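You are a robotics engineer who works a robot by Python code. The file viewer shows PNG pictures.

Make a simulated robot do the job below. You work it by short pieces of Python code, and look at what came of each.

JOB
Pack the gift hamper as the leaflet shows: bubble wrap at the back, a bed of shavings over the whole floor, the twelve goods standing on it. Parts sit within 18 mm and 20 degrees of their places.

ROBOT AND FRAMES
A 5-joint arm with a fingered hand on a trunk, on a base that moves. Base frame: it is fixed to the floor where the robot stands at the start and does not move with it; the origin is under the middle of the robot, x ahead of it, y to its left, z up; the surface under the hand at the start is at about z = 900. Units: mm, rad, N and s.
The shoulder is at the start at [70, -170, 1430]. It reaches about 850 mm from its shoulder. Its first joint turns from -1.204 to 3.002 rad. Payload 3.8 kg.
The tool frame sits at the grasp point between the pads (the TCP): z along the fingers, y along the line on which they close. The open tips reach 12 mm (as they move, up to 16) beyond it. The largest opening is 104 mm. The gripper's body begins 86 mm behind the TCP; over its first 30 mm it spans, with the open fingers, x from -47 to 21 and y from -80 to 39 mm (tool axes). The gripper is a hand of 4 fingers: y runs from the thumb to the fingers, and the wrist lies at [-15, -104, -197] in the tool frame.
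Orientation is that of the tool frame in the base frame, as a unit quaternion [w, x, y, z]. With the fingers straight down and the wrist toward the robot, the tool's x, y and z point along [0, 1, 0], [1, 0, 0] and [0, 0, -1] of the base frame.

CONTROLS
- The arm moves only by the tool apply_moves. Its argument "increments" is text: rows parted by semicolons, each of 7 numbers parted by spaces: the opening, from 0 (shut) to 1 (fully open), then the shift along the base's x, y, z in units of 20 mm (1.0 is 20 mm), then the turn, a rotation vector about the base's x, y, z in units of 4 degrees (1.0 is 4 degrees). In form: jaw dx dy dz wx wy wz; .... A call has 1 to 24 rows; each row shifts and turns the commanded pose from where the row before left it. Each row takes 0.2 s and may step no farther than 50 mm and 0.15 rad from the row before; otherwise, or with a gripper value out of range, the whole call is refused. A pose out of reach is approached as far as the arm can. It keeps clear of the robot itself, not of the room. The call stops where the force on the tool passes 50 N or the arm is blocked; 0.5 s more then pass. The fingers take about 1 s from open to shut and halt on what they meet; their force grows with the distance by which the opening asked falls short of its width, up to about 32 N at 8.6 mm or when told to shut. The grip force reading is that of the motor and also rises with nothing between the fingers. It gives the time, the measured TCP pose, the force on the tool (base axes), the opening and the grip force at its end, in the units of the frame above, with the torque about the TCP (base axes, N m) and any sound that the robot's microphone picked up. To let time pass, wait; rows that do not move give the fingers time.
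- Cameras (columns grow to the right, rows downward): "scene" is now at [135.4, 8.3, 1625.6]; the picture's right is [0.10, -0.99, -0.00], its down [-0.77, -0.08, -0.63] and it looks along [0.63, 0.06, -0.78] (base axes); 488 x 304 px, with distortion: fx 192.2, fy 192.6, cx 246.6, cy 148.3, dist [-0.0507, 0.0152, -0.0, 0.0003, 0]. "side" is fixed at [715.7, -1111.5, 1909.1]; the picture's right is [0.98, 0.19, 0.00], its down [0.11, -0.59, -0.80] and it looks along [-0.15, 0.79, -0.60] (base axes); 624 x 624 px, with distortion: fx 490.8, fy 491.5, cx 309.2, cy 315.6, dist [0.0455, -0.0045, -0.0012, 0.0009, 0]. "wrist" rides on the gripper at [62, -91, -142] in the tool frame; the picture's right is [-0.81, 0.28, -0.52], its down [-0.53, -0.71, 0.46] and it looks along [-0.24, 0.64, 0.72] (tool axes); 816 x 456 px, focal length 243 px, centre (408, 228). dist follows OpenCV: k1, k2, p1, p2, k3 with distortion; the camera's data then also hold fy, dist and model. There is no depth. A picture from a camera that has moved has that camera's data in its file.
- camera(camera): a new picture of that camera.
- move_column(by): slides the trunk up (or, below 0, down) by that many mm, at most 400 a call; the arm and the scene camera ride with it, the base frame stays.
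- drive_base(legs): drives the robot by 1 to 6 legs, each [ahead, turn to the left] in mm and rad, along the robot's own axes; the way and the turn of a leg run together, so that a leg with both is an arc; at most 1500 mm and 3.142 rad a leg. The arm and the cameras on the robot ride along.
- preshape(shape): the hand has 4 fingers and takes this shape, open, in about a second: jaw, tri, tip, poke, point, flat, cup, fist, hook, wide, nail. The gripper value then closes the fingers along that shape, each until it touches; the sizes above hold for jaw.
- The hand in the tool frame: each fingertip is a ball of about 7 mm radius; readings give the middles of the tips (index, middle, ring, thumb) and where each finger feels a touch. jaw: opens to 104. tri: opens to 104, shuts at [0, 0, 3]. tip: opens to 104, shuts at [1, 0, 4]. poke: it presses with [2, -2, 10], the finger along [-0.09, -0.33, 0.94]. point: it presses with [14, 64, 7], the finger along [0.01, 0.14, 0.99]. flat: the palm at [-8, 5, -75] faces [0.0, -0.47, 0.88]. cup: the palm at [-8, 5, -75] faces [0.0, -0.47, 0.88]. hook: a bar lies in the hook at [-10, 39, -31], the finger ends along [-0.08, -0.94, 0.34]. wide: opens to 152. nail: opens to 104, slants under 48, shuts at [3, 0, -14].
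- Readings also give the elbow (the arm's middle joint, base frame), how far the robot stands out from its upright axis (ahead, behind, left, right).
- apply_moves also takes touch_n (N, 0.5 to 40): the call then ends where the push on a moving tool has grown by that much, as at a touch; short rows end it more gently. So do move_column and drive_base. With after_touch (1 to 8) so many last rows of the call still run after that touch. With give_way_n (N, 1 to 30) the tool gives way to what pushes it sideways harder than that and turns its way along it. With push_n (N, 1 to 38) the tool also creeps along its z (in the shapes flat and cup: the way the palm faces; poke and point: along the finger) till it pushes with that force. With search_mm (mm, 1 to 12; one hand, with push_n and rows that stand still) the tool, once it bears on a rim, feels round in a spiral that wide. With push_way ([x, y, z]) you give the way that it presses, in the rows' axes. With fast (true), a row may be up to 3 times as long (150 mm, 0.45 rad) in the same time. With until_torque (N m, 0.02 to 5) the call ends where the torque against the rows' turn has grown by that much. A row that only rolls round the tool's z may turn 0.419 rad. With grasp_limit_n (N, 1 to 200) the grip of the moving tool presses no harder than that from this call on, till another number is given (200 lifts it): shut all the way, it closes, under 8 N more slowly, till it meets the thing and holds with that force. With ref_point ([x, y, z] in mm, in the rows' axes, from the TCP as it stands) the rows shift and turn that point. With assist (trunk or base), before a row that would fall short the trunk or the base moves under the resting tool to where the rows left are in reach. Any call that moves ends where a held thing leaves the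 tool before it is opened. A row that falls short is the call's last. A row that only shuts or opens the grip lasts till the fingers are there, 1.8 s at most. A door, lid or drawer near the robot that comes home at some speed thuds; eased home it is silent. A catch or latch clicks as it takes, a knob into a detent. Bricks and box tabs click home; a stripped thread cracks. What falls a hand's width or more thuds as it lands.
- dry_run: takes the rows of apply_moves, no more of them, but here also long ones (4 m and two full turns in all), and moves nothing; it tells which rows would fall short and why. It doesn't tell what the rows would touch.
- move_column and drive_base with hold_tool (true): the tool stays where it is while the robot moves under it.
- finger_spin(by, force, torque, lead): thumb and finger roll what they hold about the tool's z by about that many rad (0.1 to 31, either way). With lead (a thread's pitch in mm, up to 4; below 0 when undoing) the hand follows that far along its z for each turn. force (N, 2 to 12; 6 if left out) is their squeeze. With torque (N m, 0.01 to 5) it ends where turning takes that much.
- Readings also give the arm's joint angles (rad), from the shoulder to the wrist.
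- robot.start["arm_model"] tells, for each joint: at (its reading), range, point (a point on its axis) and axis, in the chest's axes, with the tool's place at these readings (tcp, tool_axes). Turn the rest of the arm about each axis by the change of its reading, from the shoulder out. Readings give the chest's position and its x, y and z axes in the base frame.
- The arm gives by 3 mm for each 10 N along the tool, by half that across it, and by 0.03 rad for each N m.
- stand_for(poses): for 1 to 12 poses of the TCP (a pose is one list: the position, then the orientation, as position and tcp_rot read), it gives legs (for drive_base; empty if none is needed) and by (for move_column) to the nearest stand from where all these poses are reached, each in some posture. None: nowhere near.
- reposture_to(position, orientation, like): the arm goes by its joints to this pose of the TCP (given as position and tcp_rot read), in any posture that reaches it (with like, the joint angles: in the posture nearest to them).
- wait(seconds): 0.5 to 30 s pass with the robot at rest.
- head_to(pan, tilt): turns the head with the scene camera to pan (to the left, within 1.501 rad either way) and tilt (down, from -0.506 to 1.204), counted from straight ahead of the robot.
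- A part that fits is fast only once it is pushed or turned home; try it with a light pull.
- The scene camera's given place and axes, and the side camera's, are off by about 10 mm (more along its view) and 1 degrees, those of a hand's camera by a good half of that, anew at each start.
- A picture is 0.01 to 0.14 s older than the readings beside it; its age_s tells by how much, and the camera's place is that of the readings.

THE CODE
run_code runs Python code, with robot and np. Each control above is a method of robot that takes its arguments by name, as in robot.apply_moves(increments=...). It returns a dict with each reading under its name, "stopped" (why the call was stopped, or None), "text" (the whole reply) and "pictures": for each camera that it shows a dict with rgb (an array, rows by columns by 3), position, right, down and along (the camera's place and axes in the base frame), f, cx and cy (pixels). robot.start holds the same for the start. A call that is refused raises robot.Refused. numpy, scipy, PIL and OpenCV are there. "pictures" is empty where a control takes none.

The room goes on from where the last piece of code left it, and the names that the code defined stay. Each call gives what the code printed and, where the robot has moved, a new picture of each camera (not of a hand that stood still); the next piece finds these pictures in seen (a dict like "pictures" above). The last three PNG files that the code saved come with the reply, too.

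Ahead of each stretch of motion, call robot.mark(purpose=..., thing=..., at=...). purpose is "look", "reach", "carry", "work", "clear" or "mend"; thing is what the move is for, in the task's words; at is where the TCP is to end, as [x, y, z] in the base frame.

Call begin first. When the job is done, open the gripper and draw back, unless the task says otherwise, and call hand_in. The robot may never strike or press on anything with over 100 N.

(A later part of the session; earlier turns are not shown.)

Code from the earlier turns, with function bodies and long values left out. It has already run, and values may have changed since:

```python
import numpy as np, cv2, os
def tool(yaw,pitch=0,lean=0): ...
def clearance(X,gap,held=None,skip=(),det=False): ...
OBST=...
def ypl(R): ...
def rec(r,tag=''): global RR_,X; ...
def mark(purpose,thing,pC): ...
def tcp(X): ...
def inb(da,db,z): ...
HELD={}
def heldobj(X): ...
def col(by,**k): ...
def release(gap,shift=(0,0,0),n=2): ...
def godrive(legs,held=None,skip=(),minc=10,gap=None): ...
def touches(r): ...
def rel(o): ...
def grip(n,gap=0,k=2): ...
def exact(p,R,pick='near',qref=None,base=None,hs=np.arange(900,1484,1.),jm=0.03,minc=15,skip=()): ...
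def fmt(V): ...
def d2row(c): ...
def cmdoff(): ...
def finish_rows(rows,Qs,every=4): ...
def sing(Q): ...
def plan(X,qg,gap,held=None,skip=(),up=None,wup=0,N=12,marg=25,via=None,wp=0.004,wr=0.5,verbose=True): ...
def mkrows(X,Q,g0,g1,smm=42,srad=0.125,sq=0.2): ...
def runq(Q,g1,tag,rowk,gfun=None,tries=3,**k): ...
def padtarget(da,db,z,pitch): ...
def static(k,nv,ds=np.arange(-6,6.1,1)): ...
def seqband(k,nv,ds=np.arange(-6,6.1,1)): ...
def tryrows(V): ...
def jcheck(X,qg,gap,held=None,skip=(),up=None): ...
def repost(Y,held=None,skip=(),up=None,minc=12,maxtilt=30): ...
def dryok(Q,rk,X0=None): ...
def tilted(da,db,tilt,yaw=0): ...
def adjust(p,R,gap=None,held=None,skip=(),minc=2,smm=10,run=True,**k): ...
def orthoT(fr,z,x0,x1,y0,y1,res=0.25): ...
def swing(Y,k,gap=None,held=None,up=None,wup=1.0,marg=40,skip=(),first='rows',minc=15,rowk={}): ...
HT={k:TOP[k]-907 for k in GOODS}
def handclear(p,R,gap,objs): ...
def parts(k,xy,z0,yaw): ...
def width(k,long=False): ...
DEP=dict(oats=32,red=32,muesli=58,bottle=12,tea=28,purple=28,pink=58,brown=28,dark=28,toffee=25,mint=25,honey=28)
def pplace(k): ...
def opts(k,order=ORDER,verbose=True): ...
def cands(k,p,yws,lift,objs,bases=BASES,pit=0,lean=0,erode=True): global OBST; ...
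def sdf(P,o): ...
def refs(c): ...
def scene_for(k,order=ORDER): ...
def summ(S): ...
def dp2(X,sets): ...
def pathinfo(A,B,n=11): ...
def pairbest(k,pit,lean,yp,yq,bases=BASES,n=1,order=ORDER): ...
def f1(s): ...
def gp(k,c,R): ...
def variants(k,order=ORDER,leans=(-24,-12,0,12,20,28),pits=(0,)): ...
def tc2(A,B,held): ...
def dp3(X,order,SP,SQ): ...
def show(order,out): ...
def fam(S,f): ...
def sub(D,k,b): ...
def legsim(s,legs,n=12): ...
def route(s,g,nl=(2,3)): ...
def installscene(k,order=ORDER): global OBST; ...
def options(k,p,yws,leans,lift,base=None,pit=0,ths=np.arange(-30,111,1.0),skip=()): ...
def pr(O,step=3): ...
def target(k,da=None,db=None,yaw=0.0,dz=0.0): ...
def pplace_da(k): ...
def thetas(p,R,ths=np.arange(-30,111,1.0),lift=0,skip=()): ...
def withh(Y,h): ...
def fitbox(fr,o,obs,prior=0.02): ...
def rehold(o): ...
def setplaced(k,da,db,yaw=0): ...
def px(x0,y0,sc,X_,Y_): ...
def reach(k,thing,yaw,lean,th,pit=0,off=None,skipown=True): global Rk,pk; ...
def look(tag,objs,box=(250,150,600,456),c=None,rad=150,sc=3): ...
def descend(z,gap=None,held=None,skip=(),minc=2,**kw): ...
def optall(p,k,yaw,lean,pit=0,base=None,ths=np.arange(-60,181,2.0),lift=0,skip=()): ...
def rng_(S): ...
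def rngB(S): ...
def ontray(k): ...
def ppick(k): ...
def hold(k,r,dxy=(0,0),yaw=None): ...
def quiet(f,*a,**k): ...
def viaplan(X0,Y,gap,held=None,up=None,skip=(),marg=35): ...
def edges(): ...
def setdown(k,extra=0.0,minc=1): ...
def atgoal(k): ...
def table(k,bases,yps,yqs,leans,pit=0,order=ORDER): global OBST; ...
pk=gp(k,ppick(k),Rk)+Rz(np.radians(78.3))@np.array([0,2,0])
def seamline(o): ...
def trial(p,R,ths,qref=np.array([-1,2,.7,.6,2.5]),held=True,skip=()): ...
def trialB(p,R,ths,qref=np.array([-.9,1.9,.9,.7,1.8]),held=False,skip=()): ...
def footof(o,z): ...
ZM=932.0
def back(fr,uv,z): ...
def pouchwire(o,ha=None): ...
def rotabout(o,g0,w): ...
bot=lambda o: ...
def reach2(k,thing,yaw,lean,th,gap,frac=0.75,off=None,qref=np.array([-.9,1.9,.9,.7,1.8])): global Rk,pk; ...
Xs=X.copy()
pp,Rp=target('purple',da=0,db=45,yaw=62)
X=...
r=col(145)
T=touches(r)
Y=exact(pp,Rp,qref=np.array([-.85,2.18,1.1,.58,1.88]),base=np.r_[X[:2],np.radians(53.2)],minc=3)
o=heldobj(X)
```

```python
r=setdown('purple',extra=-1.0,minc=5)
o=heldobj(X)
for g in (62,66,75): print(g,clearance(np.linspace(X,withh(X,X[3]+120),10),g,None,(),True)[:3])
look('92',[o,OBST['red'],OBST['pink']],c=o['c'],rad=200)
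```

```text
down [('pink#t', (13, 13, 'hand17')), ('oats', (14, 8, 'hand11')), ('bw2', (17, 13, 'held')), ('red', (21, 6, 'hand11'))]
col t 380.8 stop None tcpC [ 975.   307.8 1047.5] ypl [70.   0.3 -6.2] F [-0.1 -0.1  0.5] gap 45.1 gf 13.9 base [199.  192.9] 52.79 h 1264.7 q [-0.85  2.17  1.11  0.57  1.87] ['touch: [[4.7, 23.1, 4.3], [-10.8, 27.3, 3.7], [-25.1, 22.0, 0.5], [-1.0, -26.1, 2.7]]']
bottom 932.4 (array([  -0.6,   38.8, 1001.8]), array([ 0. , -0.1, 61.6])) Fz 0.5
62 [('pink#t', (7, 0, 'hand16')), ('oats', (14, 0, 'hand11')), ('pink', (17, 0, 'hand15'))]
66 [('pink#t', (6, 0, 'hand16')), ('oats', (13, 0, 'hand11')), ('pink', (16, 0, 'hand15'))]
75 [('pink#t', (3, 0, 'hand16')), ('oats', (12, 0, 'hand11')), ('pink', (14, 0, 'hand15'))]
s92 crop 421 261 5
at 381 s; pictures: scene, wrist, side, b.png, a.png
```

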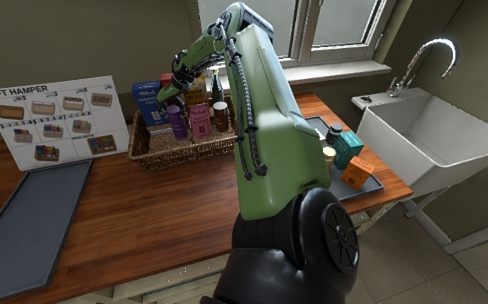

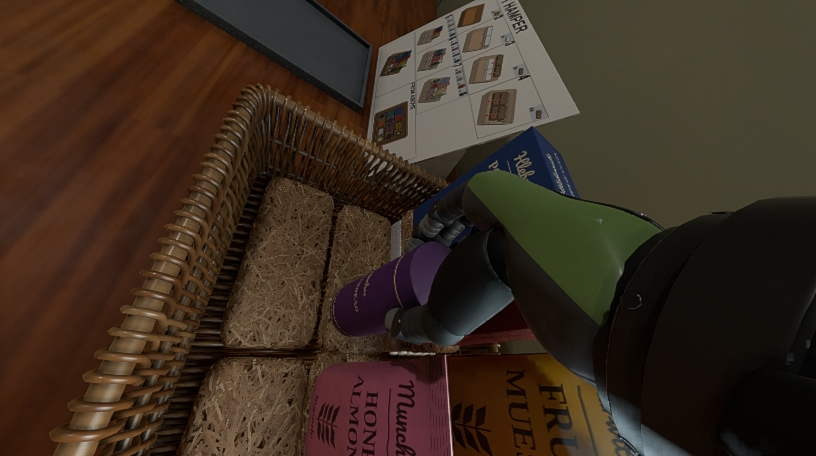

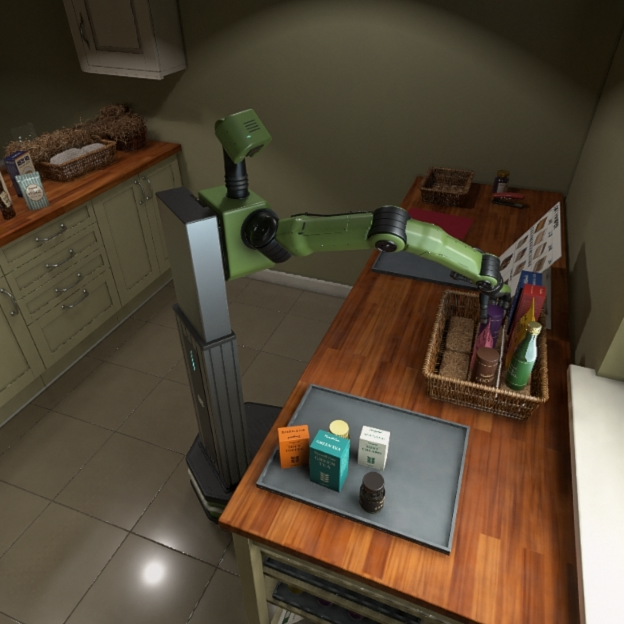

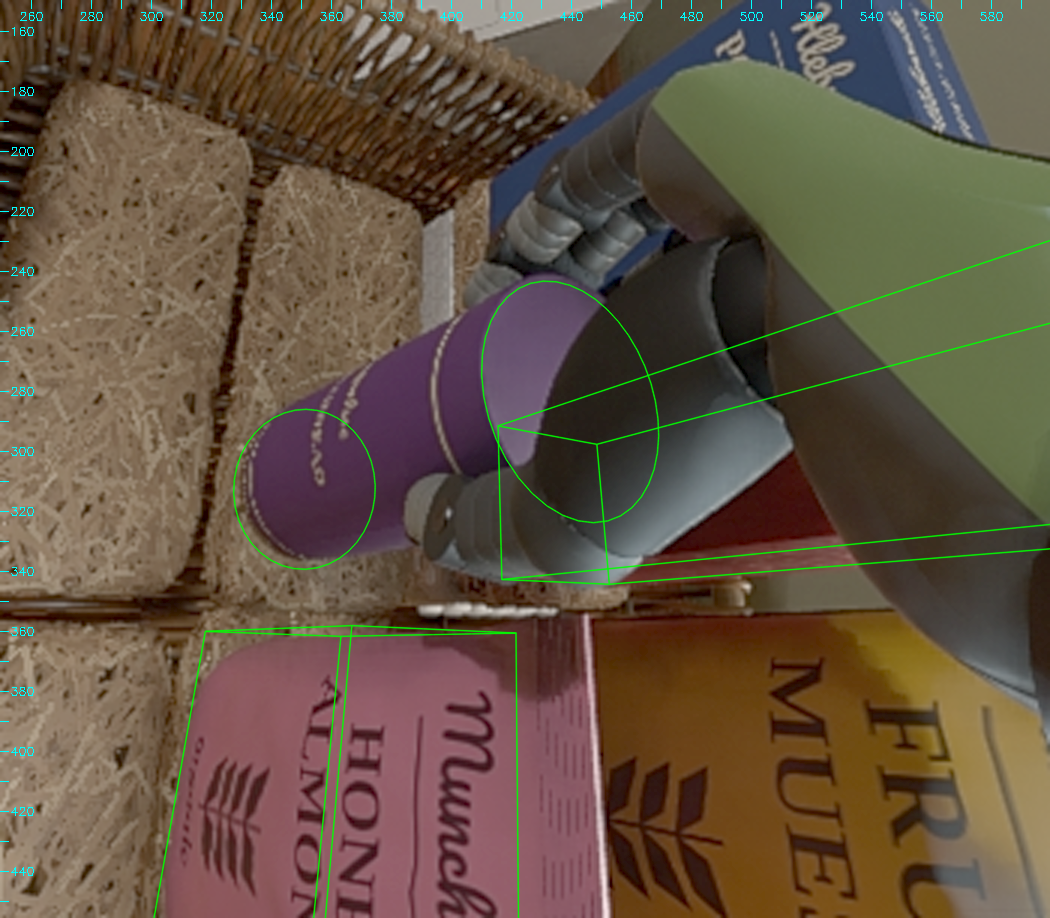

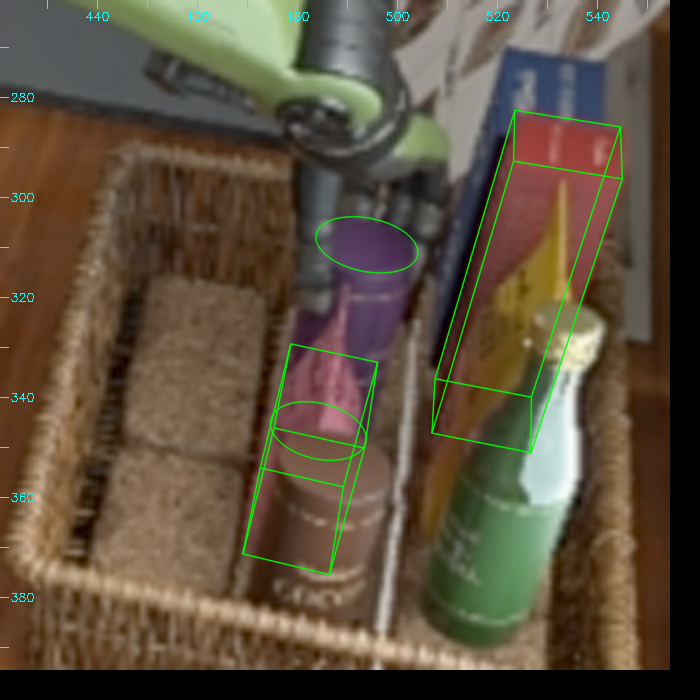

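```python
mark('clear','purple tin',tcp(X)+[0,0,80])
release(62)
HELD.clear();setplaced('purple',0.5,40,0)
col(80)
look('93',[OBST['purple'],OBST['red'],OBST['pink']],c=OBST['purple']['c'],rad=200)
BS=[(X[0],X[1]),(200,260),(200,320)]
table('tea',BS,[-4],[90],[-12,-6,0])
table('honey',BS,[30,45,60,75],[60,75,90],[-6,0])
table('mint',BS,[3],[90],[-6,0])
table('toffee',BS,[29],[90],[-6,0])
table('dark',BS,[-15,0,15,30],[75,90,105],[-6,0])
```

```text
open t 382.2 stop None tcpC [ 975.3  309.  1046.3] ypl [69.9  0.2 -6.3] F [0.1 0.7 0.1] gap 61.5 gf 0.1 base [198.7 194.4] 52.78 h 1263.9 q [-0.85  2.17  1.11  0.57  1.87] ['mean force: [-0.02, 0.1, 0.67]', "joints allow a turn about the tool's z of: [0.0, 0.0]"]
col t 383.7 stop None tcpC [ 975.8  308.9 1125. ] ypl [70.   0.1 -6.1] F [-0.   0.1 -0.1] gap 61.5 gf 0.0 base [200.3 194.9] 52.79 h 1343.3 q [-0.85  2.17  1.11  0.58  1.87] []
s93 crop 422 261 5
tea lean -12 pit 0 clear pick [2.7] place [9.0]
    b (np.float64(200.32863202712804), np.float64(194.90762310555863)) pick -4:-10..-6 | place 90:59..80
    b (200, 260) pick -4:-14..-4 | place 90:54..76
    b (200, 320) pick -4:-16..0 | place 90:50..71
tea lean -6 pit 0 clear pick [2.7] place [8.7]
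    b (np.float64(200.32863202712804), np.float64(194.90762310555863)) pick -4:-12..-3 | place 90:65..92
    b (200, 260) pick -4:-14..-1 | place 90:59..88
    b (200, 320) pick -4:-17..2 | place 90:55..84
tea lean 0 pit 0 clear pick [2.7] place [8.5]
    b (np.float64(200.32863202712804), np.float64(194.90762310555863)) pick -4:-14..-1 | place 90:74..83
    b (200, 260) pick -4:-16..1 | place 90:66..81
    b (200, 320) pick -4:-16..5 | place 90:62..77
honey lean -6 pit 0 clear pick [-7.9, -2.0, 10.5, 22.7] place [4.9, 6.1, 16.3]
    b (np.float64(200.32863202712804), np.float64(194.90762310555863)) pick 30:-11..7 45:-9..8 60:-6..10 75:-4..12 | place 60:27..50 75:31..53 90:35..56
    b (200, 260) pick 30:-13..7 45:-10..9 60:-7..12 75:-4..16 | place 60:24..47 75:28..51 90:32..58
    b (200, 320) pick 30:-12..8 45:-9..12 60:-5..17 75:-1..39 | place 60:22..45 75:26..48 90:31..68
honey lean 0 pit 0 clear pick [-8.4, -3.7, 10.1, 22.3] place [4.0, 2.9, 14.0]
    b (np.float64(200.32863202712804), np.float64(194.90762310555863)) pick 30:-10..8 45:-7..10 60:-5..12 75:-3..14 | place 60:29..52 75:33..55 90:37..64
    b (200, 260) pick 30:-11..8 45:-8..11 60:-5..14 75:-2..21 | place 60:26..50 75:31..56 90:35..73
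    b (200, 320) pick 30:-10..11 45:-6..16 60:-2..39 75:2..28 | place 60:25..49 75:29..69 90:35..64
mint lean -6 pit 0 clear pick [60.4] place [11.9]
    b (np.float64(200.32863202712804), np.float64(194.90762310555863)) pick 3:-2..12 | place 90:40..59
    b (200, 260) pick 3:-6..13 | place 90:36..57
    b (200, 320) pick 3:-8..14 | place 90:33..55
mint lean 0 pit 0 clear pick [59.9] place [11.7]
    b (np.float64(200.32863202712804), np.float64(194.90762310555863)) pick 3:-3..14 | place 90:43..65
    b (200, 260) pick 3:-7..14 | place 90:39..62
    b (200, 320) pick 3:-8..17 | place 90:37..66
toffee lean -6 pit 0 clear pick [119.3] place [7.8]
    b (np.float64(200.32863202712804), np.float64(194.90762310555863)) pick 29:-21..-6 | place 90:46..66
    b (200, 260) pick 29:-21..-5 | place 90:42..61
    b (200, 320) pick 29:-20..-2 | place 90:38..58
toffee lean 0 pit 0 clear pick [118.1] place [7.8]
    b (np.float64(200.32863202712804), np.float64(194.90762310555863)) pick 29:-19..-5 | place 90:49..70
    b (200, 260) pick 29:-19..-3 | place 90:44..65
    b (200, 320) pick 29:-17..2 | place 90:41..62
dark lean -6 pit 0 clear pick [999, 999, 999, 999] place [4.3, 5.5, 6.0]
    b (np.float64(200.32863202712804), np.float64(194.90762310555863)) pick -15:- 0:-5..20 15:-5..23 30:0..24 | place 75:49..74 90:53..76 105:57..82
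    b (200, 260) pick -15:- 0:-7..29 15:0..39 30:8..32 | place 75:44..67 90:48..70 105:52..73
    b (200, 320) pick -15:40..40 0:2..32 15:- 30:- | place 75:40..62 90:43..65 105:47..70
dark lean 0 pit 0 clear pick [999, 999, 999, 999] place [4.8, 5.5, 5.8]
    b (np.float64(200.32863202712804), np.float64(194.90762310555863)) pick -15:-5..-2 0:-6..22 15:-2..23 30:4..42 | place 75:51..76 90:56..77 105:59..93
    b (200, 260) pick -15:-7..26 0:-3..41 15:5..34 30:- | place 75:46..69 90:50..72 105:55..84
    b (200, 320) pick -15:-2..34 0:13..22 15:- 30:- | place 75:42..64 90:46..67 105:50..79
at 384 s; pictures: scene, wrist, side, b.png, a.png
```

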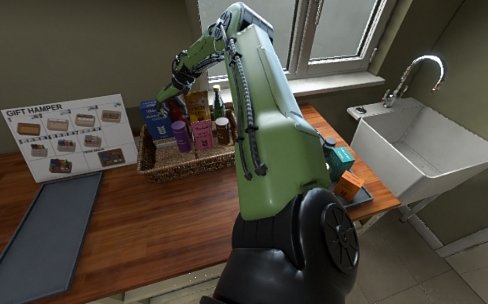

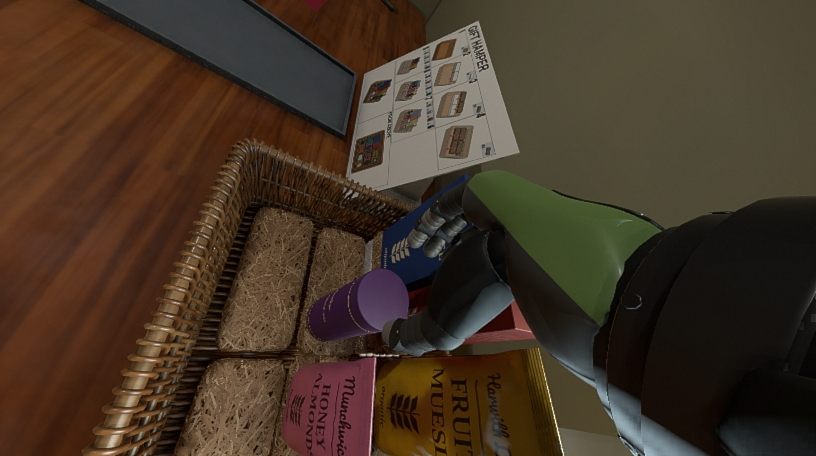

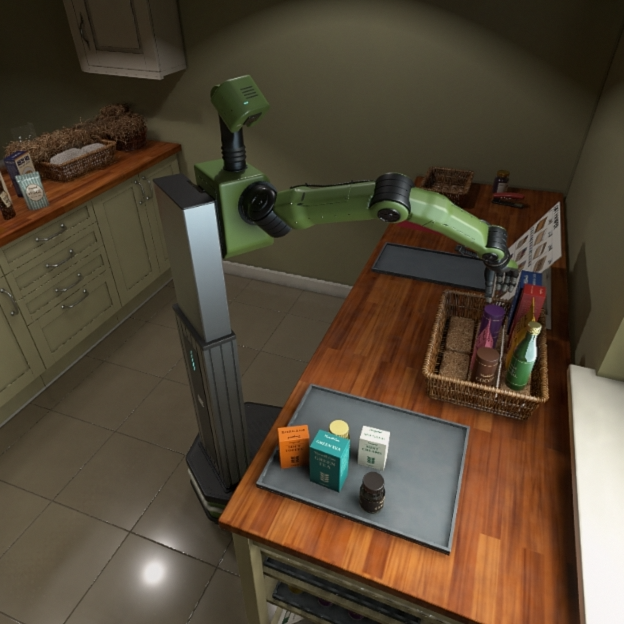

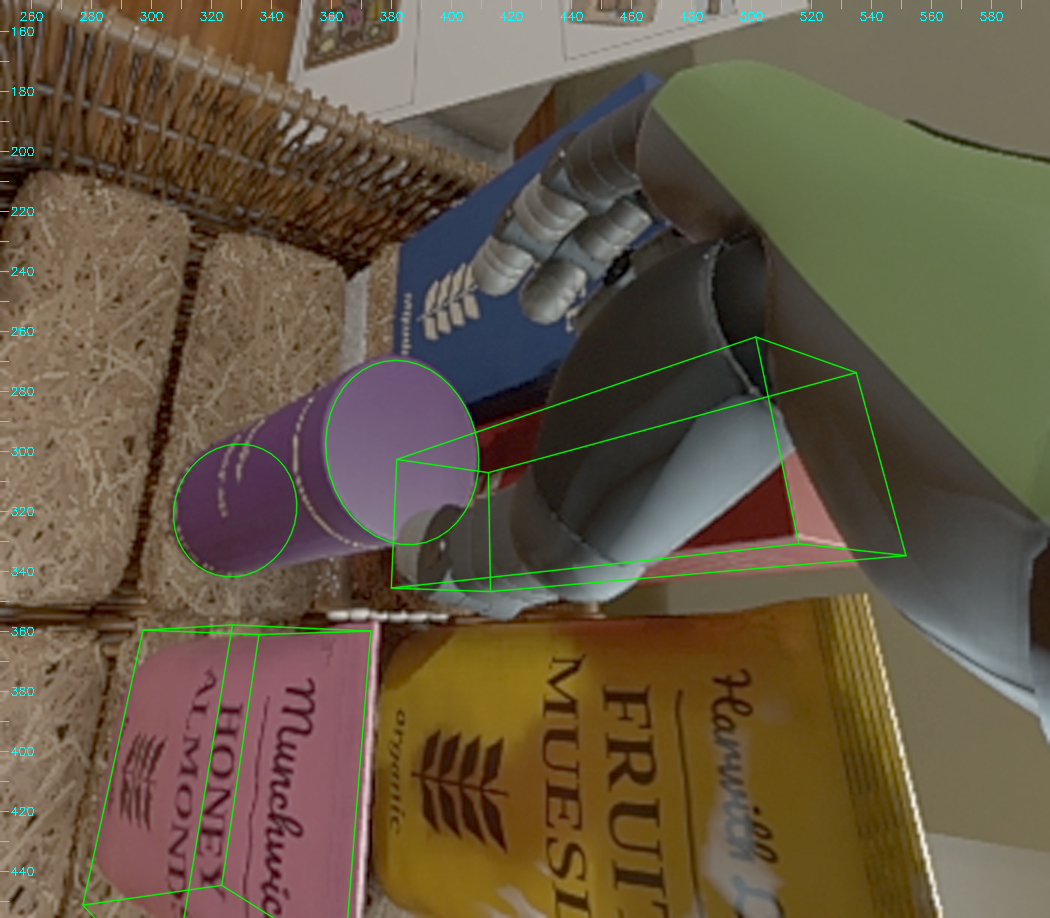

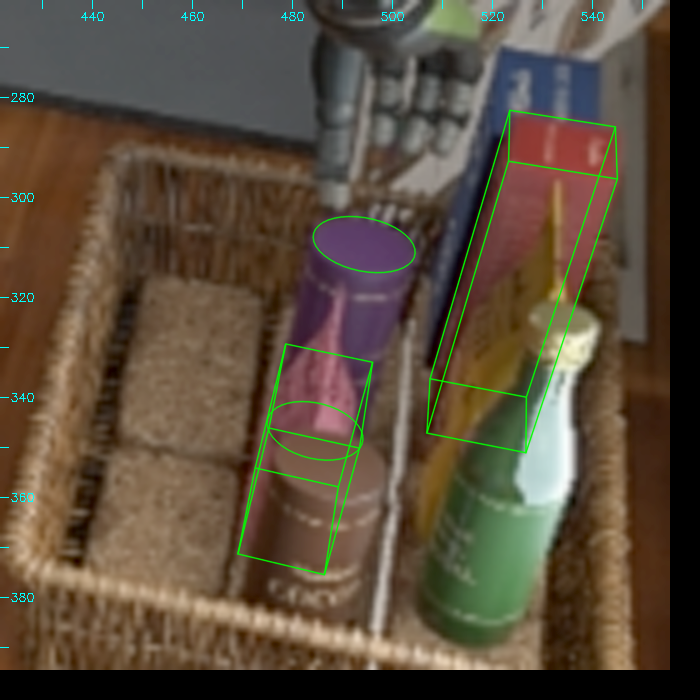

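```python
for dep in (18,21,24):
  DEP['tea']=dep
  for ln in (-6,-3):
    R_=tool(-4,0,ln);p_=gp('tea',ppick('tea'),R_)
    R2=tool(90.7,0,ln);p2=gp('tea',inb(0,132,ZM+HT['tea']-dep),R2);S=thetas(p2,R2,skip=('tea',))
    rest={k_:v for k_,v in OBST.items() if k_!='tea'}
    print(dep,ln,[handclear(p_+R_[:,1]*s,R_,92,rest) for s in (0,2,4)],handclear(p2,R2,81,rest),np.degrees(S[[0,-1],2]).round(),S[[0,len(S)//2,-1],3:].round(2).tolist())
DEP['tea']=21
R_=tool(-4,0,-6);p_=gp('tea',ppick('tea'),R_)
trial(p_,R_,(-11,-9,-7,-5),qref=np.array([-.9,2.1,1.2,.4,2.1]),held=False,skip=('tea',))
```

```text
18 -6 [(5.0, 'toffee', 15), (5.9, 'toffee', 15), (6.8, 'toffee', 15)] (7.0, 'purple', 16) [65. 92.] [[1098.02, -0.81, 2.18, 0.49, 1.31, 1.77], [1318.86, -0.91, 1.78, 0.72, 0.93, 1.51], [1368.75, -0.91, 1.44, 0.36, 1.11, 1.4]]
18 -3 [(5.1, 'toffee', 15), (6.0, 'toffee', 15), (6.9, 'toffee', 15)] (6.9, 'purple', 16) [69. 84.] [[1119.47, -0.84, 2.09, 0.4, 1.38, 1.77], [1287.26, -0.9, 1.81, 0.62, 1.07, 1.57], [1327.32, -0.93, 1.63, 0.49, 1.11, 1.5]]
21 -6 [(3.5, 'toffee', 15), (4.5, 'toffee', 15), (5.5, 'toffee', 15)] (7.0, 'purple', 16) [65. 92.] [[1177.86, -0.83, 2.11, 0.71, 1.08, 1.7], [1308.79, -0.9, 1.8, 0.73, 0.93, 1.52], [1365.75, -0.91, 1.44, 0.36, 1.11, 1.4]]
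21 -3 [(3.6, 'toffee', 15), (4.6, 'toffee', 15), (5.6, 'toffee', 15)] (6.9, 'purple', 16) [69. 89.] [[1116.47, -0.84, 2.09, 0.4, 1.38, 1.77], [1291.44, -0.91, 1.78, 0.61, 1.07, 1.56], [1328.82, -0.9, 1.53, 0.35, 1.2, 1.47]]
24 -6 [(2.7, 'toffee', 15), (3.8, 'toffee', 15), (4.8, 'toffee', 15)] (7.0, 'purple', 16) [65. 92.] [[1092.02, -0.81, 2.18, 0.49, 1.31, 1.77], [1312.86, -0.91, 1.78, 0.72, 0.93, 1.51], [1362.75, -0.91, 1.44, 0.36, 1.11, 1.4]]
24 -3 [(2.7, 'toffee', 15), (3.8, 'toffee', 15), (4.9, 'toffee', 15)] (6.9, 'purple', 16) [69. 84.] [[1113.47, -0.84, 2.09, 0.4, 1.38, 1.77], [1281.26, -0.9, 1.81, 0.62, 1.07, 1.57], [1321.32, -0.93, 1.63, 0.49, 1.11, 1.5]]
-11 [1309.96   -0.93    2.47    1.71   -0.16    2.31] [ 645. -450. 1125.] [ 687. -274. 1047.] drive [('red', (7, 1, 'hand11'))]
 joint line: len 202.0 dev 18.0 sink 0.0 tilt None [('tea', (4, 49, 'hand0')), ('toffee', (35, 49, 'hand15')), ('dark#t', (62, 49, 'hand6')), ('mint', (63, 49, 'hand0'))]
-9 [1326.6    -0.95    2.4     1.71   -0.19    2.27] [ 667. -435. 1125.] [ 687. -274. 1030.] drive [('red', (6, 1, 'hand11'))]
 joint line: len 192.0 dev 17.0 sink 0.0 tilt None [('tea', (-9, 47, 'hand15')), ('toffee', (22, 49, 'hand15')), ('dark#t', (48, 48, 'hand6')), ('mint', (55, 49, 'hand0'))]
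-7 [1341.38   -0.97    2.34    1.71   -0.21    2.23] [ 689. -418. 1125.] [ 687. -274. 1015.] drive [('red', (7, 1, 'hand11'))]
 joint line: len 185.0 dev 17.0 sink 0.0 tilt None [('tea', (-14, 43, 'hand15')), ('toffee', (14, 49, 'hand15')), ('dark#t', (37, 46, 'hand6')), ('dark', (47, 48, 'hand6'))]
-5 [1354.8    -0.98    2.27    1.71   -0.23    2.2 ] [ 710. -400. 1125.] [ 687. -274. 1002.] drive [('red', (7, 1, 'hand11'))]
 joint line: len 182.0 dev 16.0 sink 0.0 tilt None [('tea', (-17, 42, 'hand15')), ('toffee', (11, 49, 'hand16')), ('dark#t', (28, 43, 'hand6')), ('dark', (37, 46, 'hand6'))]
at 384 s; pictures: none, as the robot has not moved
```

```python
k='tea';DEP['tea']=20
R_=tool(-4,0,-6);mark('reach','green tea box',gp('tea',ppick('tea'),R_))
col(68)
reach2('tea','green tea box',-4,-6,-9.5,87,frac=0.72,qref=np.array([-.95,2.4,1.7,-.19,2.27]))
print(pk)
look('94',[OBST['tea'],OBST['toffee'],OBST['honey#t'],OBST['dark#t']],c=OBST['tea']['c'],rad=180)
```

```text
col t 385.1 stop None tcpC [ 975.9  308.4 1195. ] ypl [69.9  0.2 -6.1] F [-0.1 -0.2 -0.1] gap 61.5 gf 0.0 base [200.  193.5] 52.79 h 1411.3 q [-0.85  2.18  1.11  0.58  1.88] []
 drive [[0.0, -1.09]] a max 200.0 [('bottle#t', (36, 3, 'hand11')), ('red', (37, 1, 'hand10')), ('muesli#t', (41, 2, 'hand10'))]
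drive t 388.4 stop None tcpC [ 653.5 -445.5 1193.9] ypl [ 7.1  0.5 -6. ] F [-0.3  0.4 -0.4] gap 61.5 gf 0.0 base [199.2 194.6] -10.28 h 1408.5 q [-0.85  2.17  1.11  0.58  1.87] []
pick base [199. 195.] -10.3 h 1316.0 q [-0.94  2.45  1.71 -0.17  2.3 ] tcp [ 687.2 -274.  1014.5] ypl [-4. -0. -6.] elbow [ 423. -239. 1447.]
 joint line: len 146.0 dev 10.0 sink 0.0 tilt None [('tea', (87, 49, 'hand0')), ('toffee', (129, 49, 'hand15')), ('dark#t', (131, 49, 'hand0')), ('dark', (146, 49, 'hand0'))]
repost t 389.9 stop None tcpC [ 692.1 -322.2 1128.5] ypl [-0.9 -0.5 -6.1] F [ 0.1 -0.3  0.8] gap 61.5 gf 0.1 base [199.4 193.8] -10.25 h 1410.0 q [-0.92  2.37  1.54  0.04  2.18] []
   off by [-0.1  1.1  0.1] [-0.  0.  0.  0. -0.]
 aim base [199. 194.] -10.2 h 1410.0 q [-0.94  2.45  1.72 -0.17  2.3 ] tcp [ 687.2 -274.  1107.5] ypl [-4. -0. -6.] elbow [ 424. -240. 1540.]
 path len 53.0 straight 53.0 z 1107.0 1128.0 tilt None [('toffee', (93, 59, 'hand15')), ('mint', (110, 59, 'hand0')), ('dark#t', (116, 59, 'hand5')), ('honey#t', (119, 59, 'hand15')), ('dark', (129, 59, 'hand5'))]
 cmdoff [-0.  -0.8  0.1] corr [ 0.1  0.6 -0.2] [ 0. -0.  0.] [(0, 0.0, 3.3), (3, 0.3, 3.0), (6, -0.1, 3.6)]
adjust t 391.8 stop None tcpC [ 685.5 -273.9 1107.1] ypl [-4.   0.1 -5.9] F [0.3 0.5 0.7] gap 86.0 gf 0.0 base [197.9 194.4] -10.24 h 1409.8 q [-0.94  2.44  1.72 -0.18  2.3 ] ["joints allow a turn about the tool's z of: [0.0, 0.0]"]
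[ 687.399 -273.95  1014.475]
s94 crop 252 382 4
at 392 s; pictures: scene, wrist, side, b.png, a.png
```

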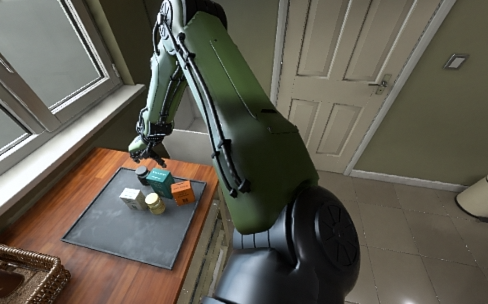

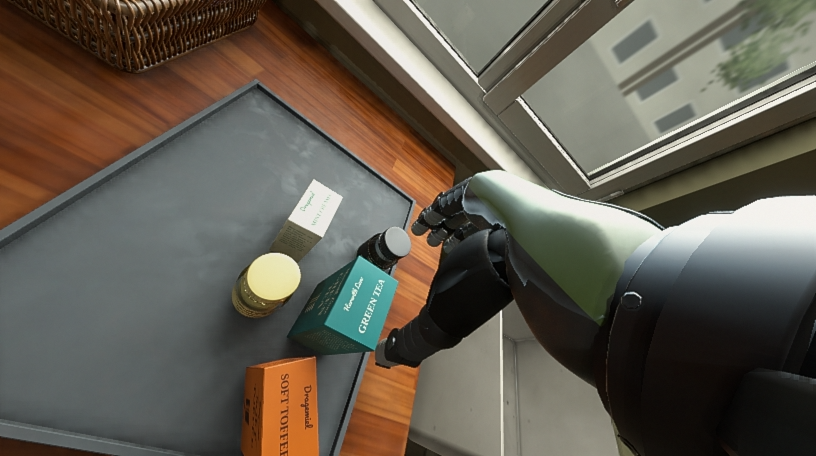

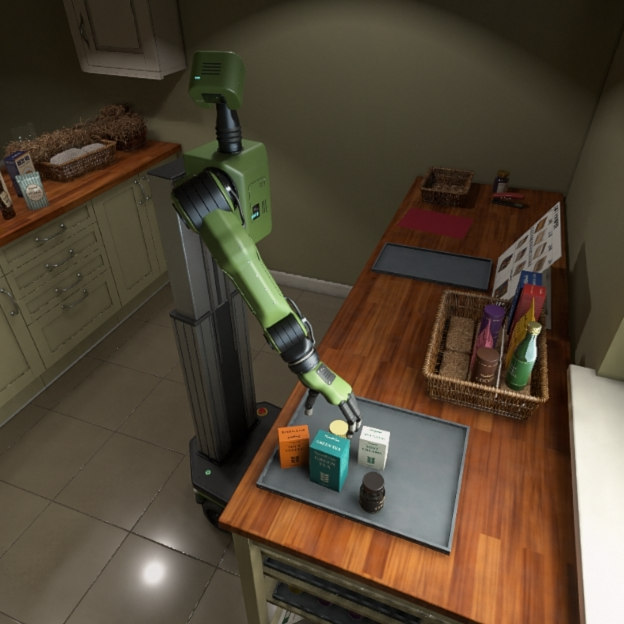

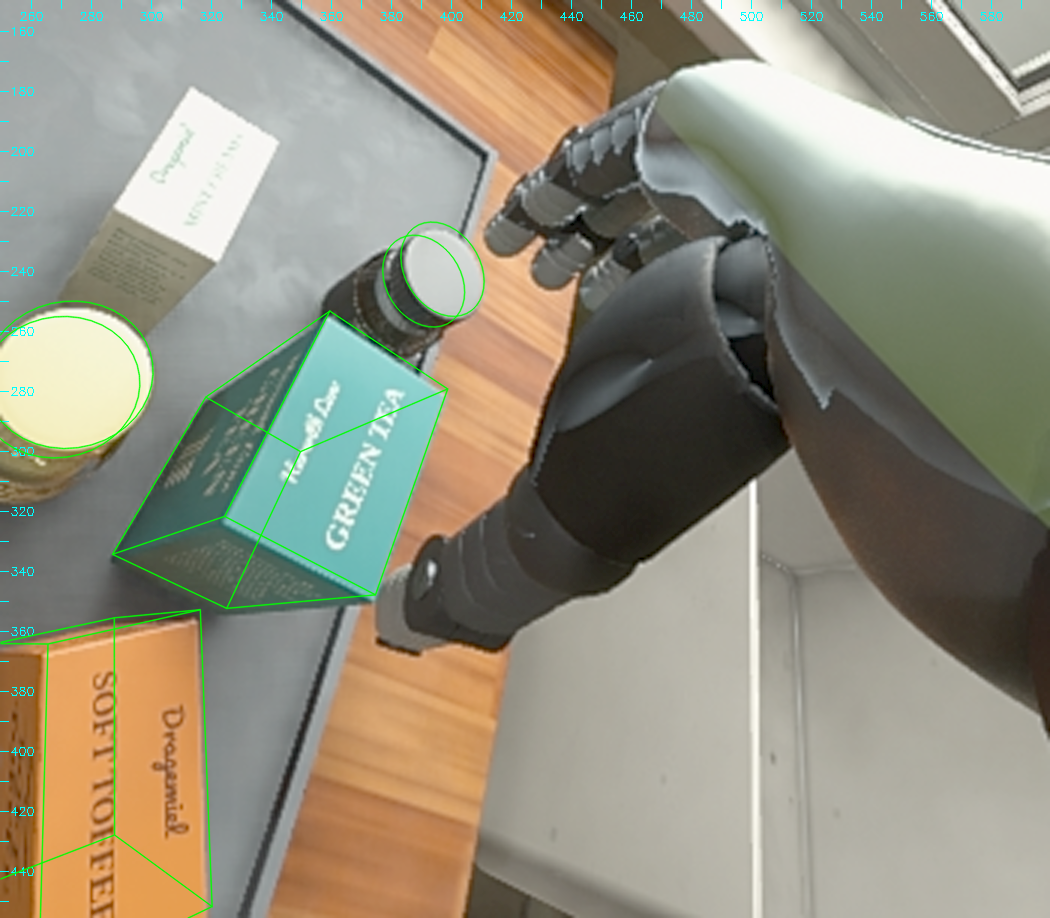

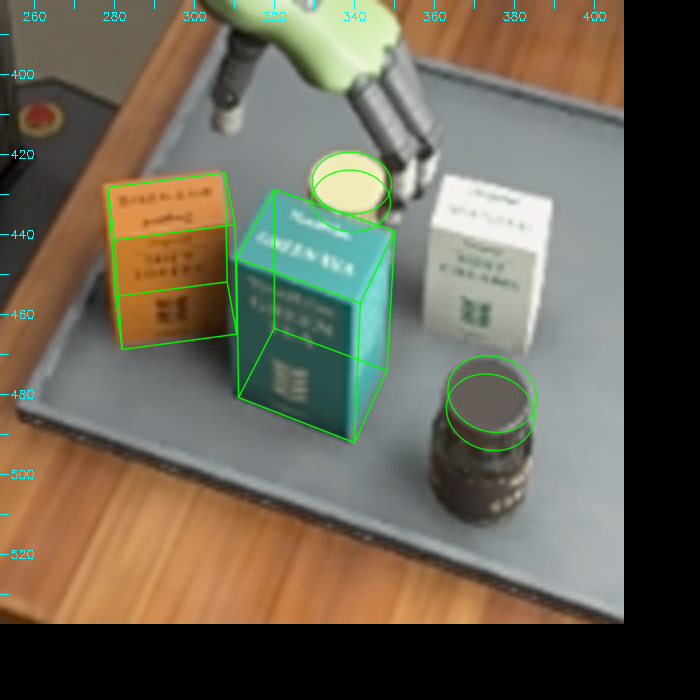

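```python
descend(pk[2]-0.5,skip=('tea',),minc=2)
if np.linalg.norm(RR_['force'])<3:
    r=grip(12)
look('95',[OBST['tea'],OBST['toffee']],c=OBST['tea']['c'],rad=150)
```

```text
down [('toffee', (4, 13, 'hand15')), ('dark#t', (34, 13, 'hand6')), ('dark', (43, 13, 'hand6')), ('mint', (49, 13, 'hand0'))]
col t 393.4 stop None tcpC [ 687.2 -271.9 1012.5] ypl [-4.5 -0.1 -6.3] F [-0.6 -0.1 -0.1] gap 86.0 gf 0.0 base [199.4 196.3] -10.24 h 1317.3 q [-0.95  2.45  1.72 -0.18  2.3 ] []
grip t 394.8 stop None tcpC [ 686.9 -272.3 1012. ] ypl [-4.4 -0.1 -6.3] F [-0.7 -0.1  0.2] gap 69.6 gf 12.1 base [200.  195.5] -10.25 h 1318.0 q [-0.95  2.45  1.72 -0.18  2.3 ] ['mean force: [-0.24, -0.02, 0.26]', 'touch: [[6.3, 36.9, 3.5], [-10.9, 35.9, 4.3], [-27.7, 35.2, -0.5], [-0.4, -38.1, 3.6]]', "joints allow a turn about the tool's z of: [0.0, 0.0]"]
s95 crop 265 395 5
at 395 s; pictures: scene, wrist, side, b.png, a.png
```

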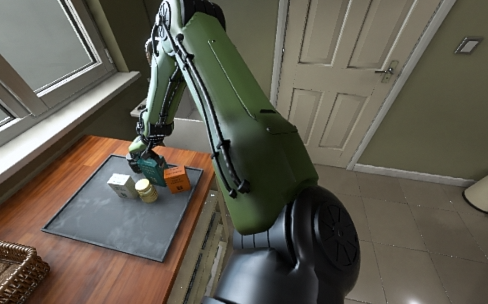

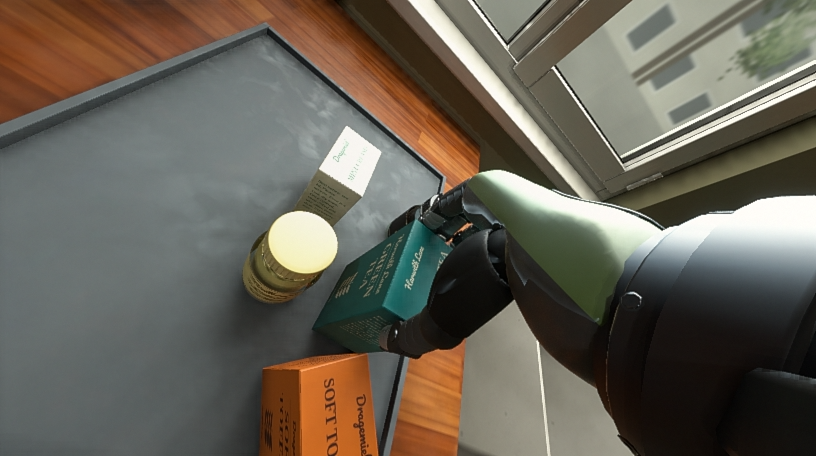

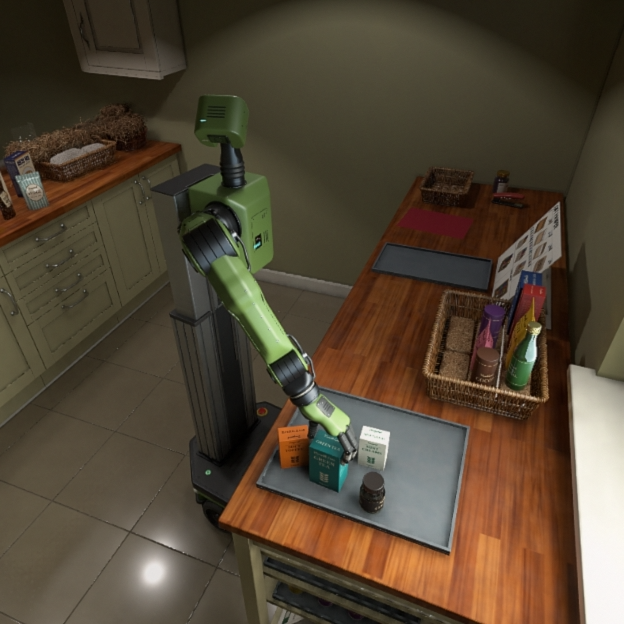

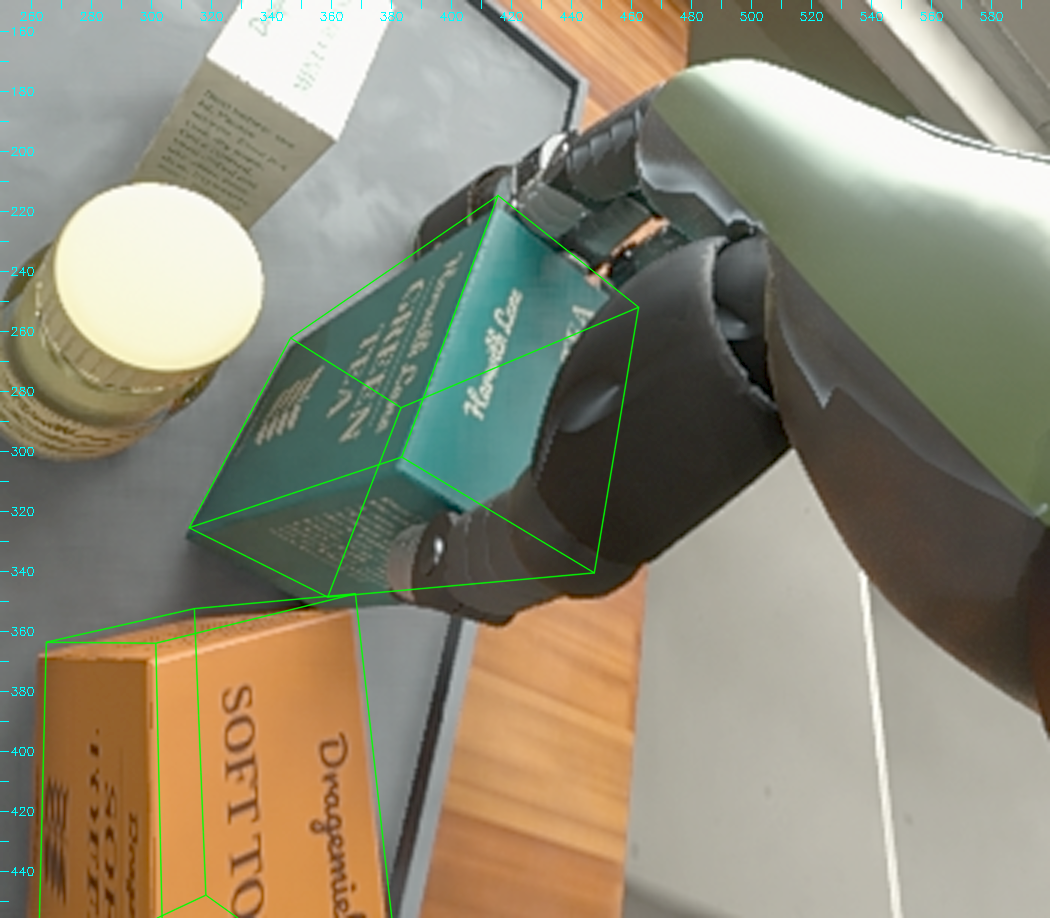

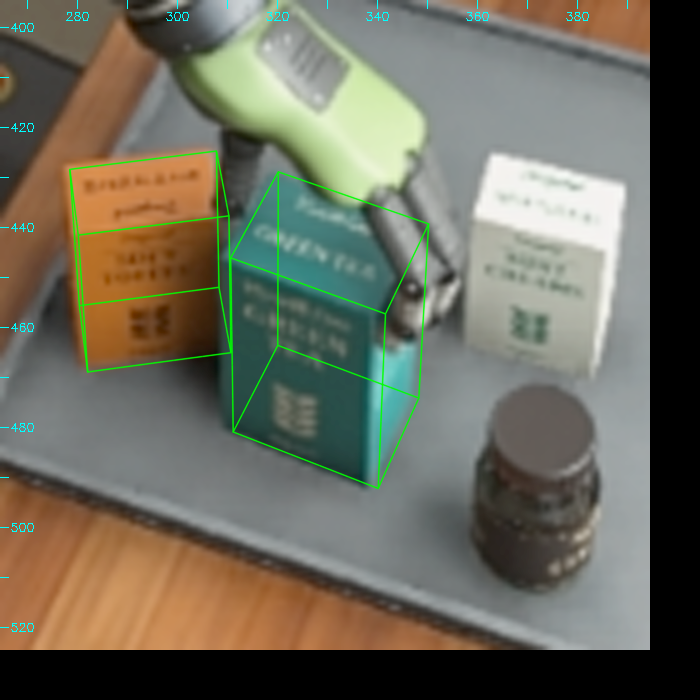

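```python
hold('tea',r,dxy=(-1,0),yaw=84);edges()
pp,Rp=target('tea',da=0,db=133,yaw=180);print(pp,ypl(Rp))
mark('carry','green tea box',pp)
r=col(140)
o=heldobj(X)
look('96',[o],c=o['c'],rad=150,box=(290,190,490,390),sc=5)
trial(pp,Rp,(68,70,72,74,77),qref=np.array([-.88,1.9,.7,1.0,1.6]))
```

```text
width 74.5 mid -0.9
model offset along the closing line -0.2
held tea [-0.4 -0.8 42.9] 16
[ 979.195  398.18  1037.   ] [92.296 -0.107 -6.138]
col t 397.0 stop None tcpC [ 686.5 -273.6 1154.2] ypl [-4.1  0.3 -5.9] F [-0.3  0.6 -0.8] gap 69.3 gf 12.2 base [199.4 194.9] -10.24 h 1455.3 q [-0.93  2.44  1.72 -0.18  2.29] ['touch: [[6.8, 37.3, 3.7], [-11.3, 35.5, 3.7], [-27.4, 35.8, -0.2], [0.1, -37.5, 2.9]]']
s96 crop 259 347 4
68 [1226.33   -0.86    2.01    0.74    1.02    1.61] [ 757.  576. 1154.] [ 979.  398. 1266.] drive [('brown', (40, 6, 'held'))]
 joint line: len 323.0 dev 45.0 sink 0.0 tilt 1.3 [('oats', (35, 49, 'held')), ('red', (47, 49, 'held')), ('basket#n', (73, 7, 'held')), ('basket#l', (73, 7, 'held'))]
70 [1253.9    -0.87    1.95    0.75    0.99    1.58] [ 744.  595. 1154.] [ 979.  398. 1238.] drive [('brown', (41, 6, 'held'))]
 joint line: len 337.0 dev 47.0 sink 0.0 tilt 1.2 [('oats', (28, 49, 'held')), ('red', (47, 49, 'held')), ('purple', (69, 49, 'held')), ('basket#l', (82, 15, 'held'))]
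72 [1275.56   -0.89    1.89    0.74    0.97    1.55] [ 729.  614. 1154.] [ 979.  398. 1217.] drive [('pink', (42, 7, 'held'))]
 joint line: len 357.0 dev 51.0 sink 0.0 tilt 1.1 [('oats', (28, 49, 'held')), ('red', (47, 49, 'held')), ('purple', (50, 49, 'held')), ('basket#l', (82, 25, 'held'))]
74 [1293.47   -0.9     1.84    0.72    0.96    1.52] [ 714.  632. 1154.] [ 979.  398. 1199.] drive [('pink', (40, 6, 'held'))]
 joint line: len 379.0 dev 55.0 sink 0.0 tilt 1.0 [('oats', (28, 49, 'held')), ('purple', (37, 49, 'held')), ('red', (47, 49, 'held')), ('basket#l', (77, 30, 'held'))]
77 [1315.32   -0.91    1.76    0.69    0.96    1.48] [ 691.  659. 1154.] [ 979.  398. 1177.] drive [('pink', (39, 6, 'held'))]
 joint line: len 417.0 dev 64.0 sink 0.0 tilt 0.8 [('oats', (28, 49, 'held')), ('purple', (29, 49, 'held')), ('red', (47, 49, 'held')), ('basket#l', (67, 45, 'held'))]
at 397 s; pictures: scene, wrist, side, b.png, a.png
```

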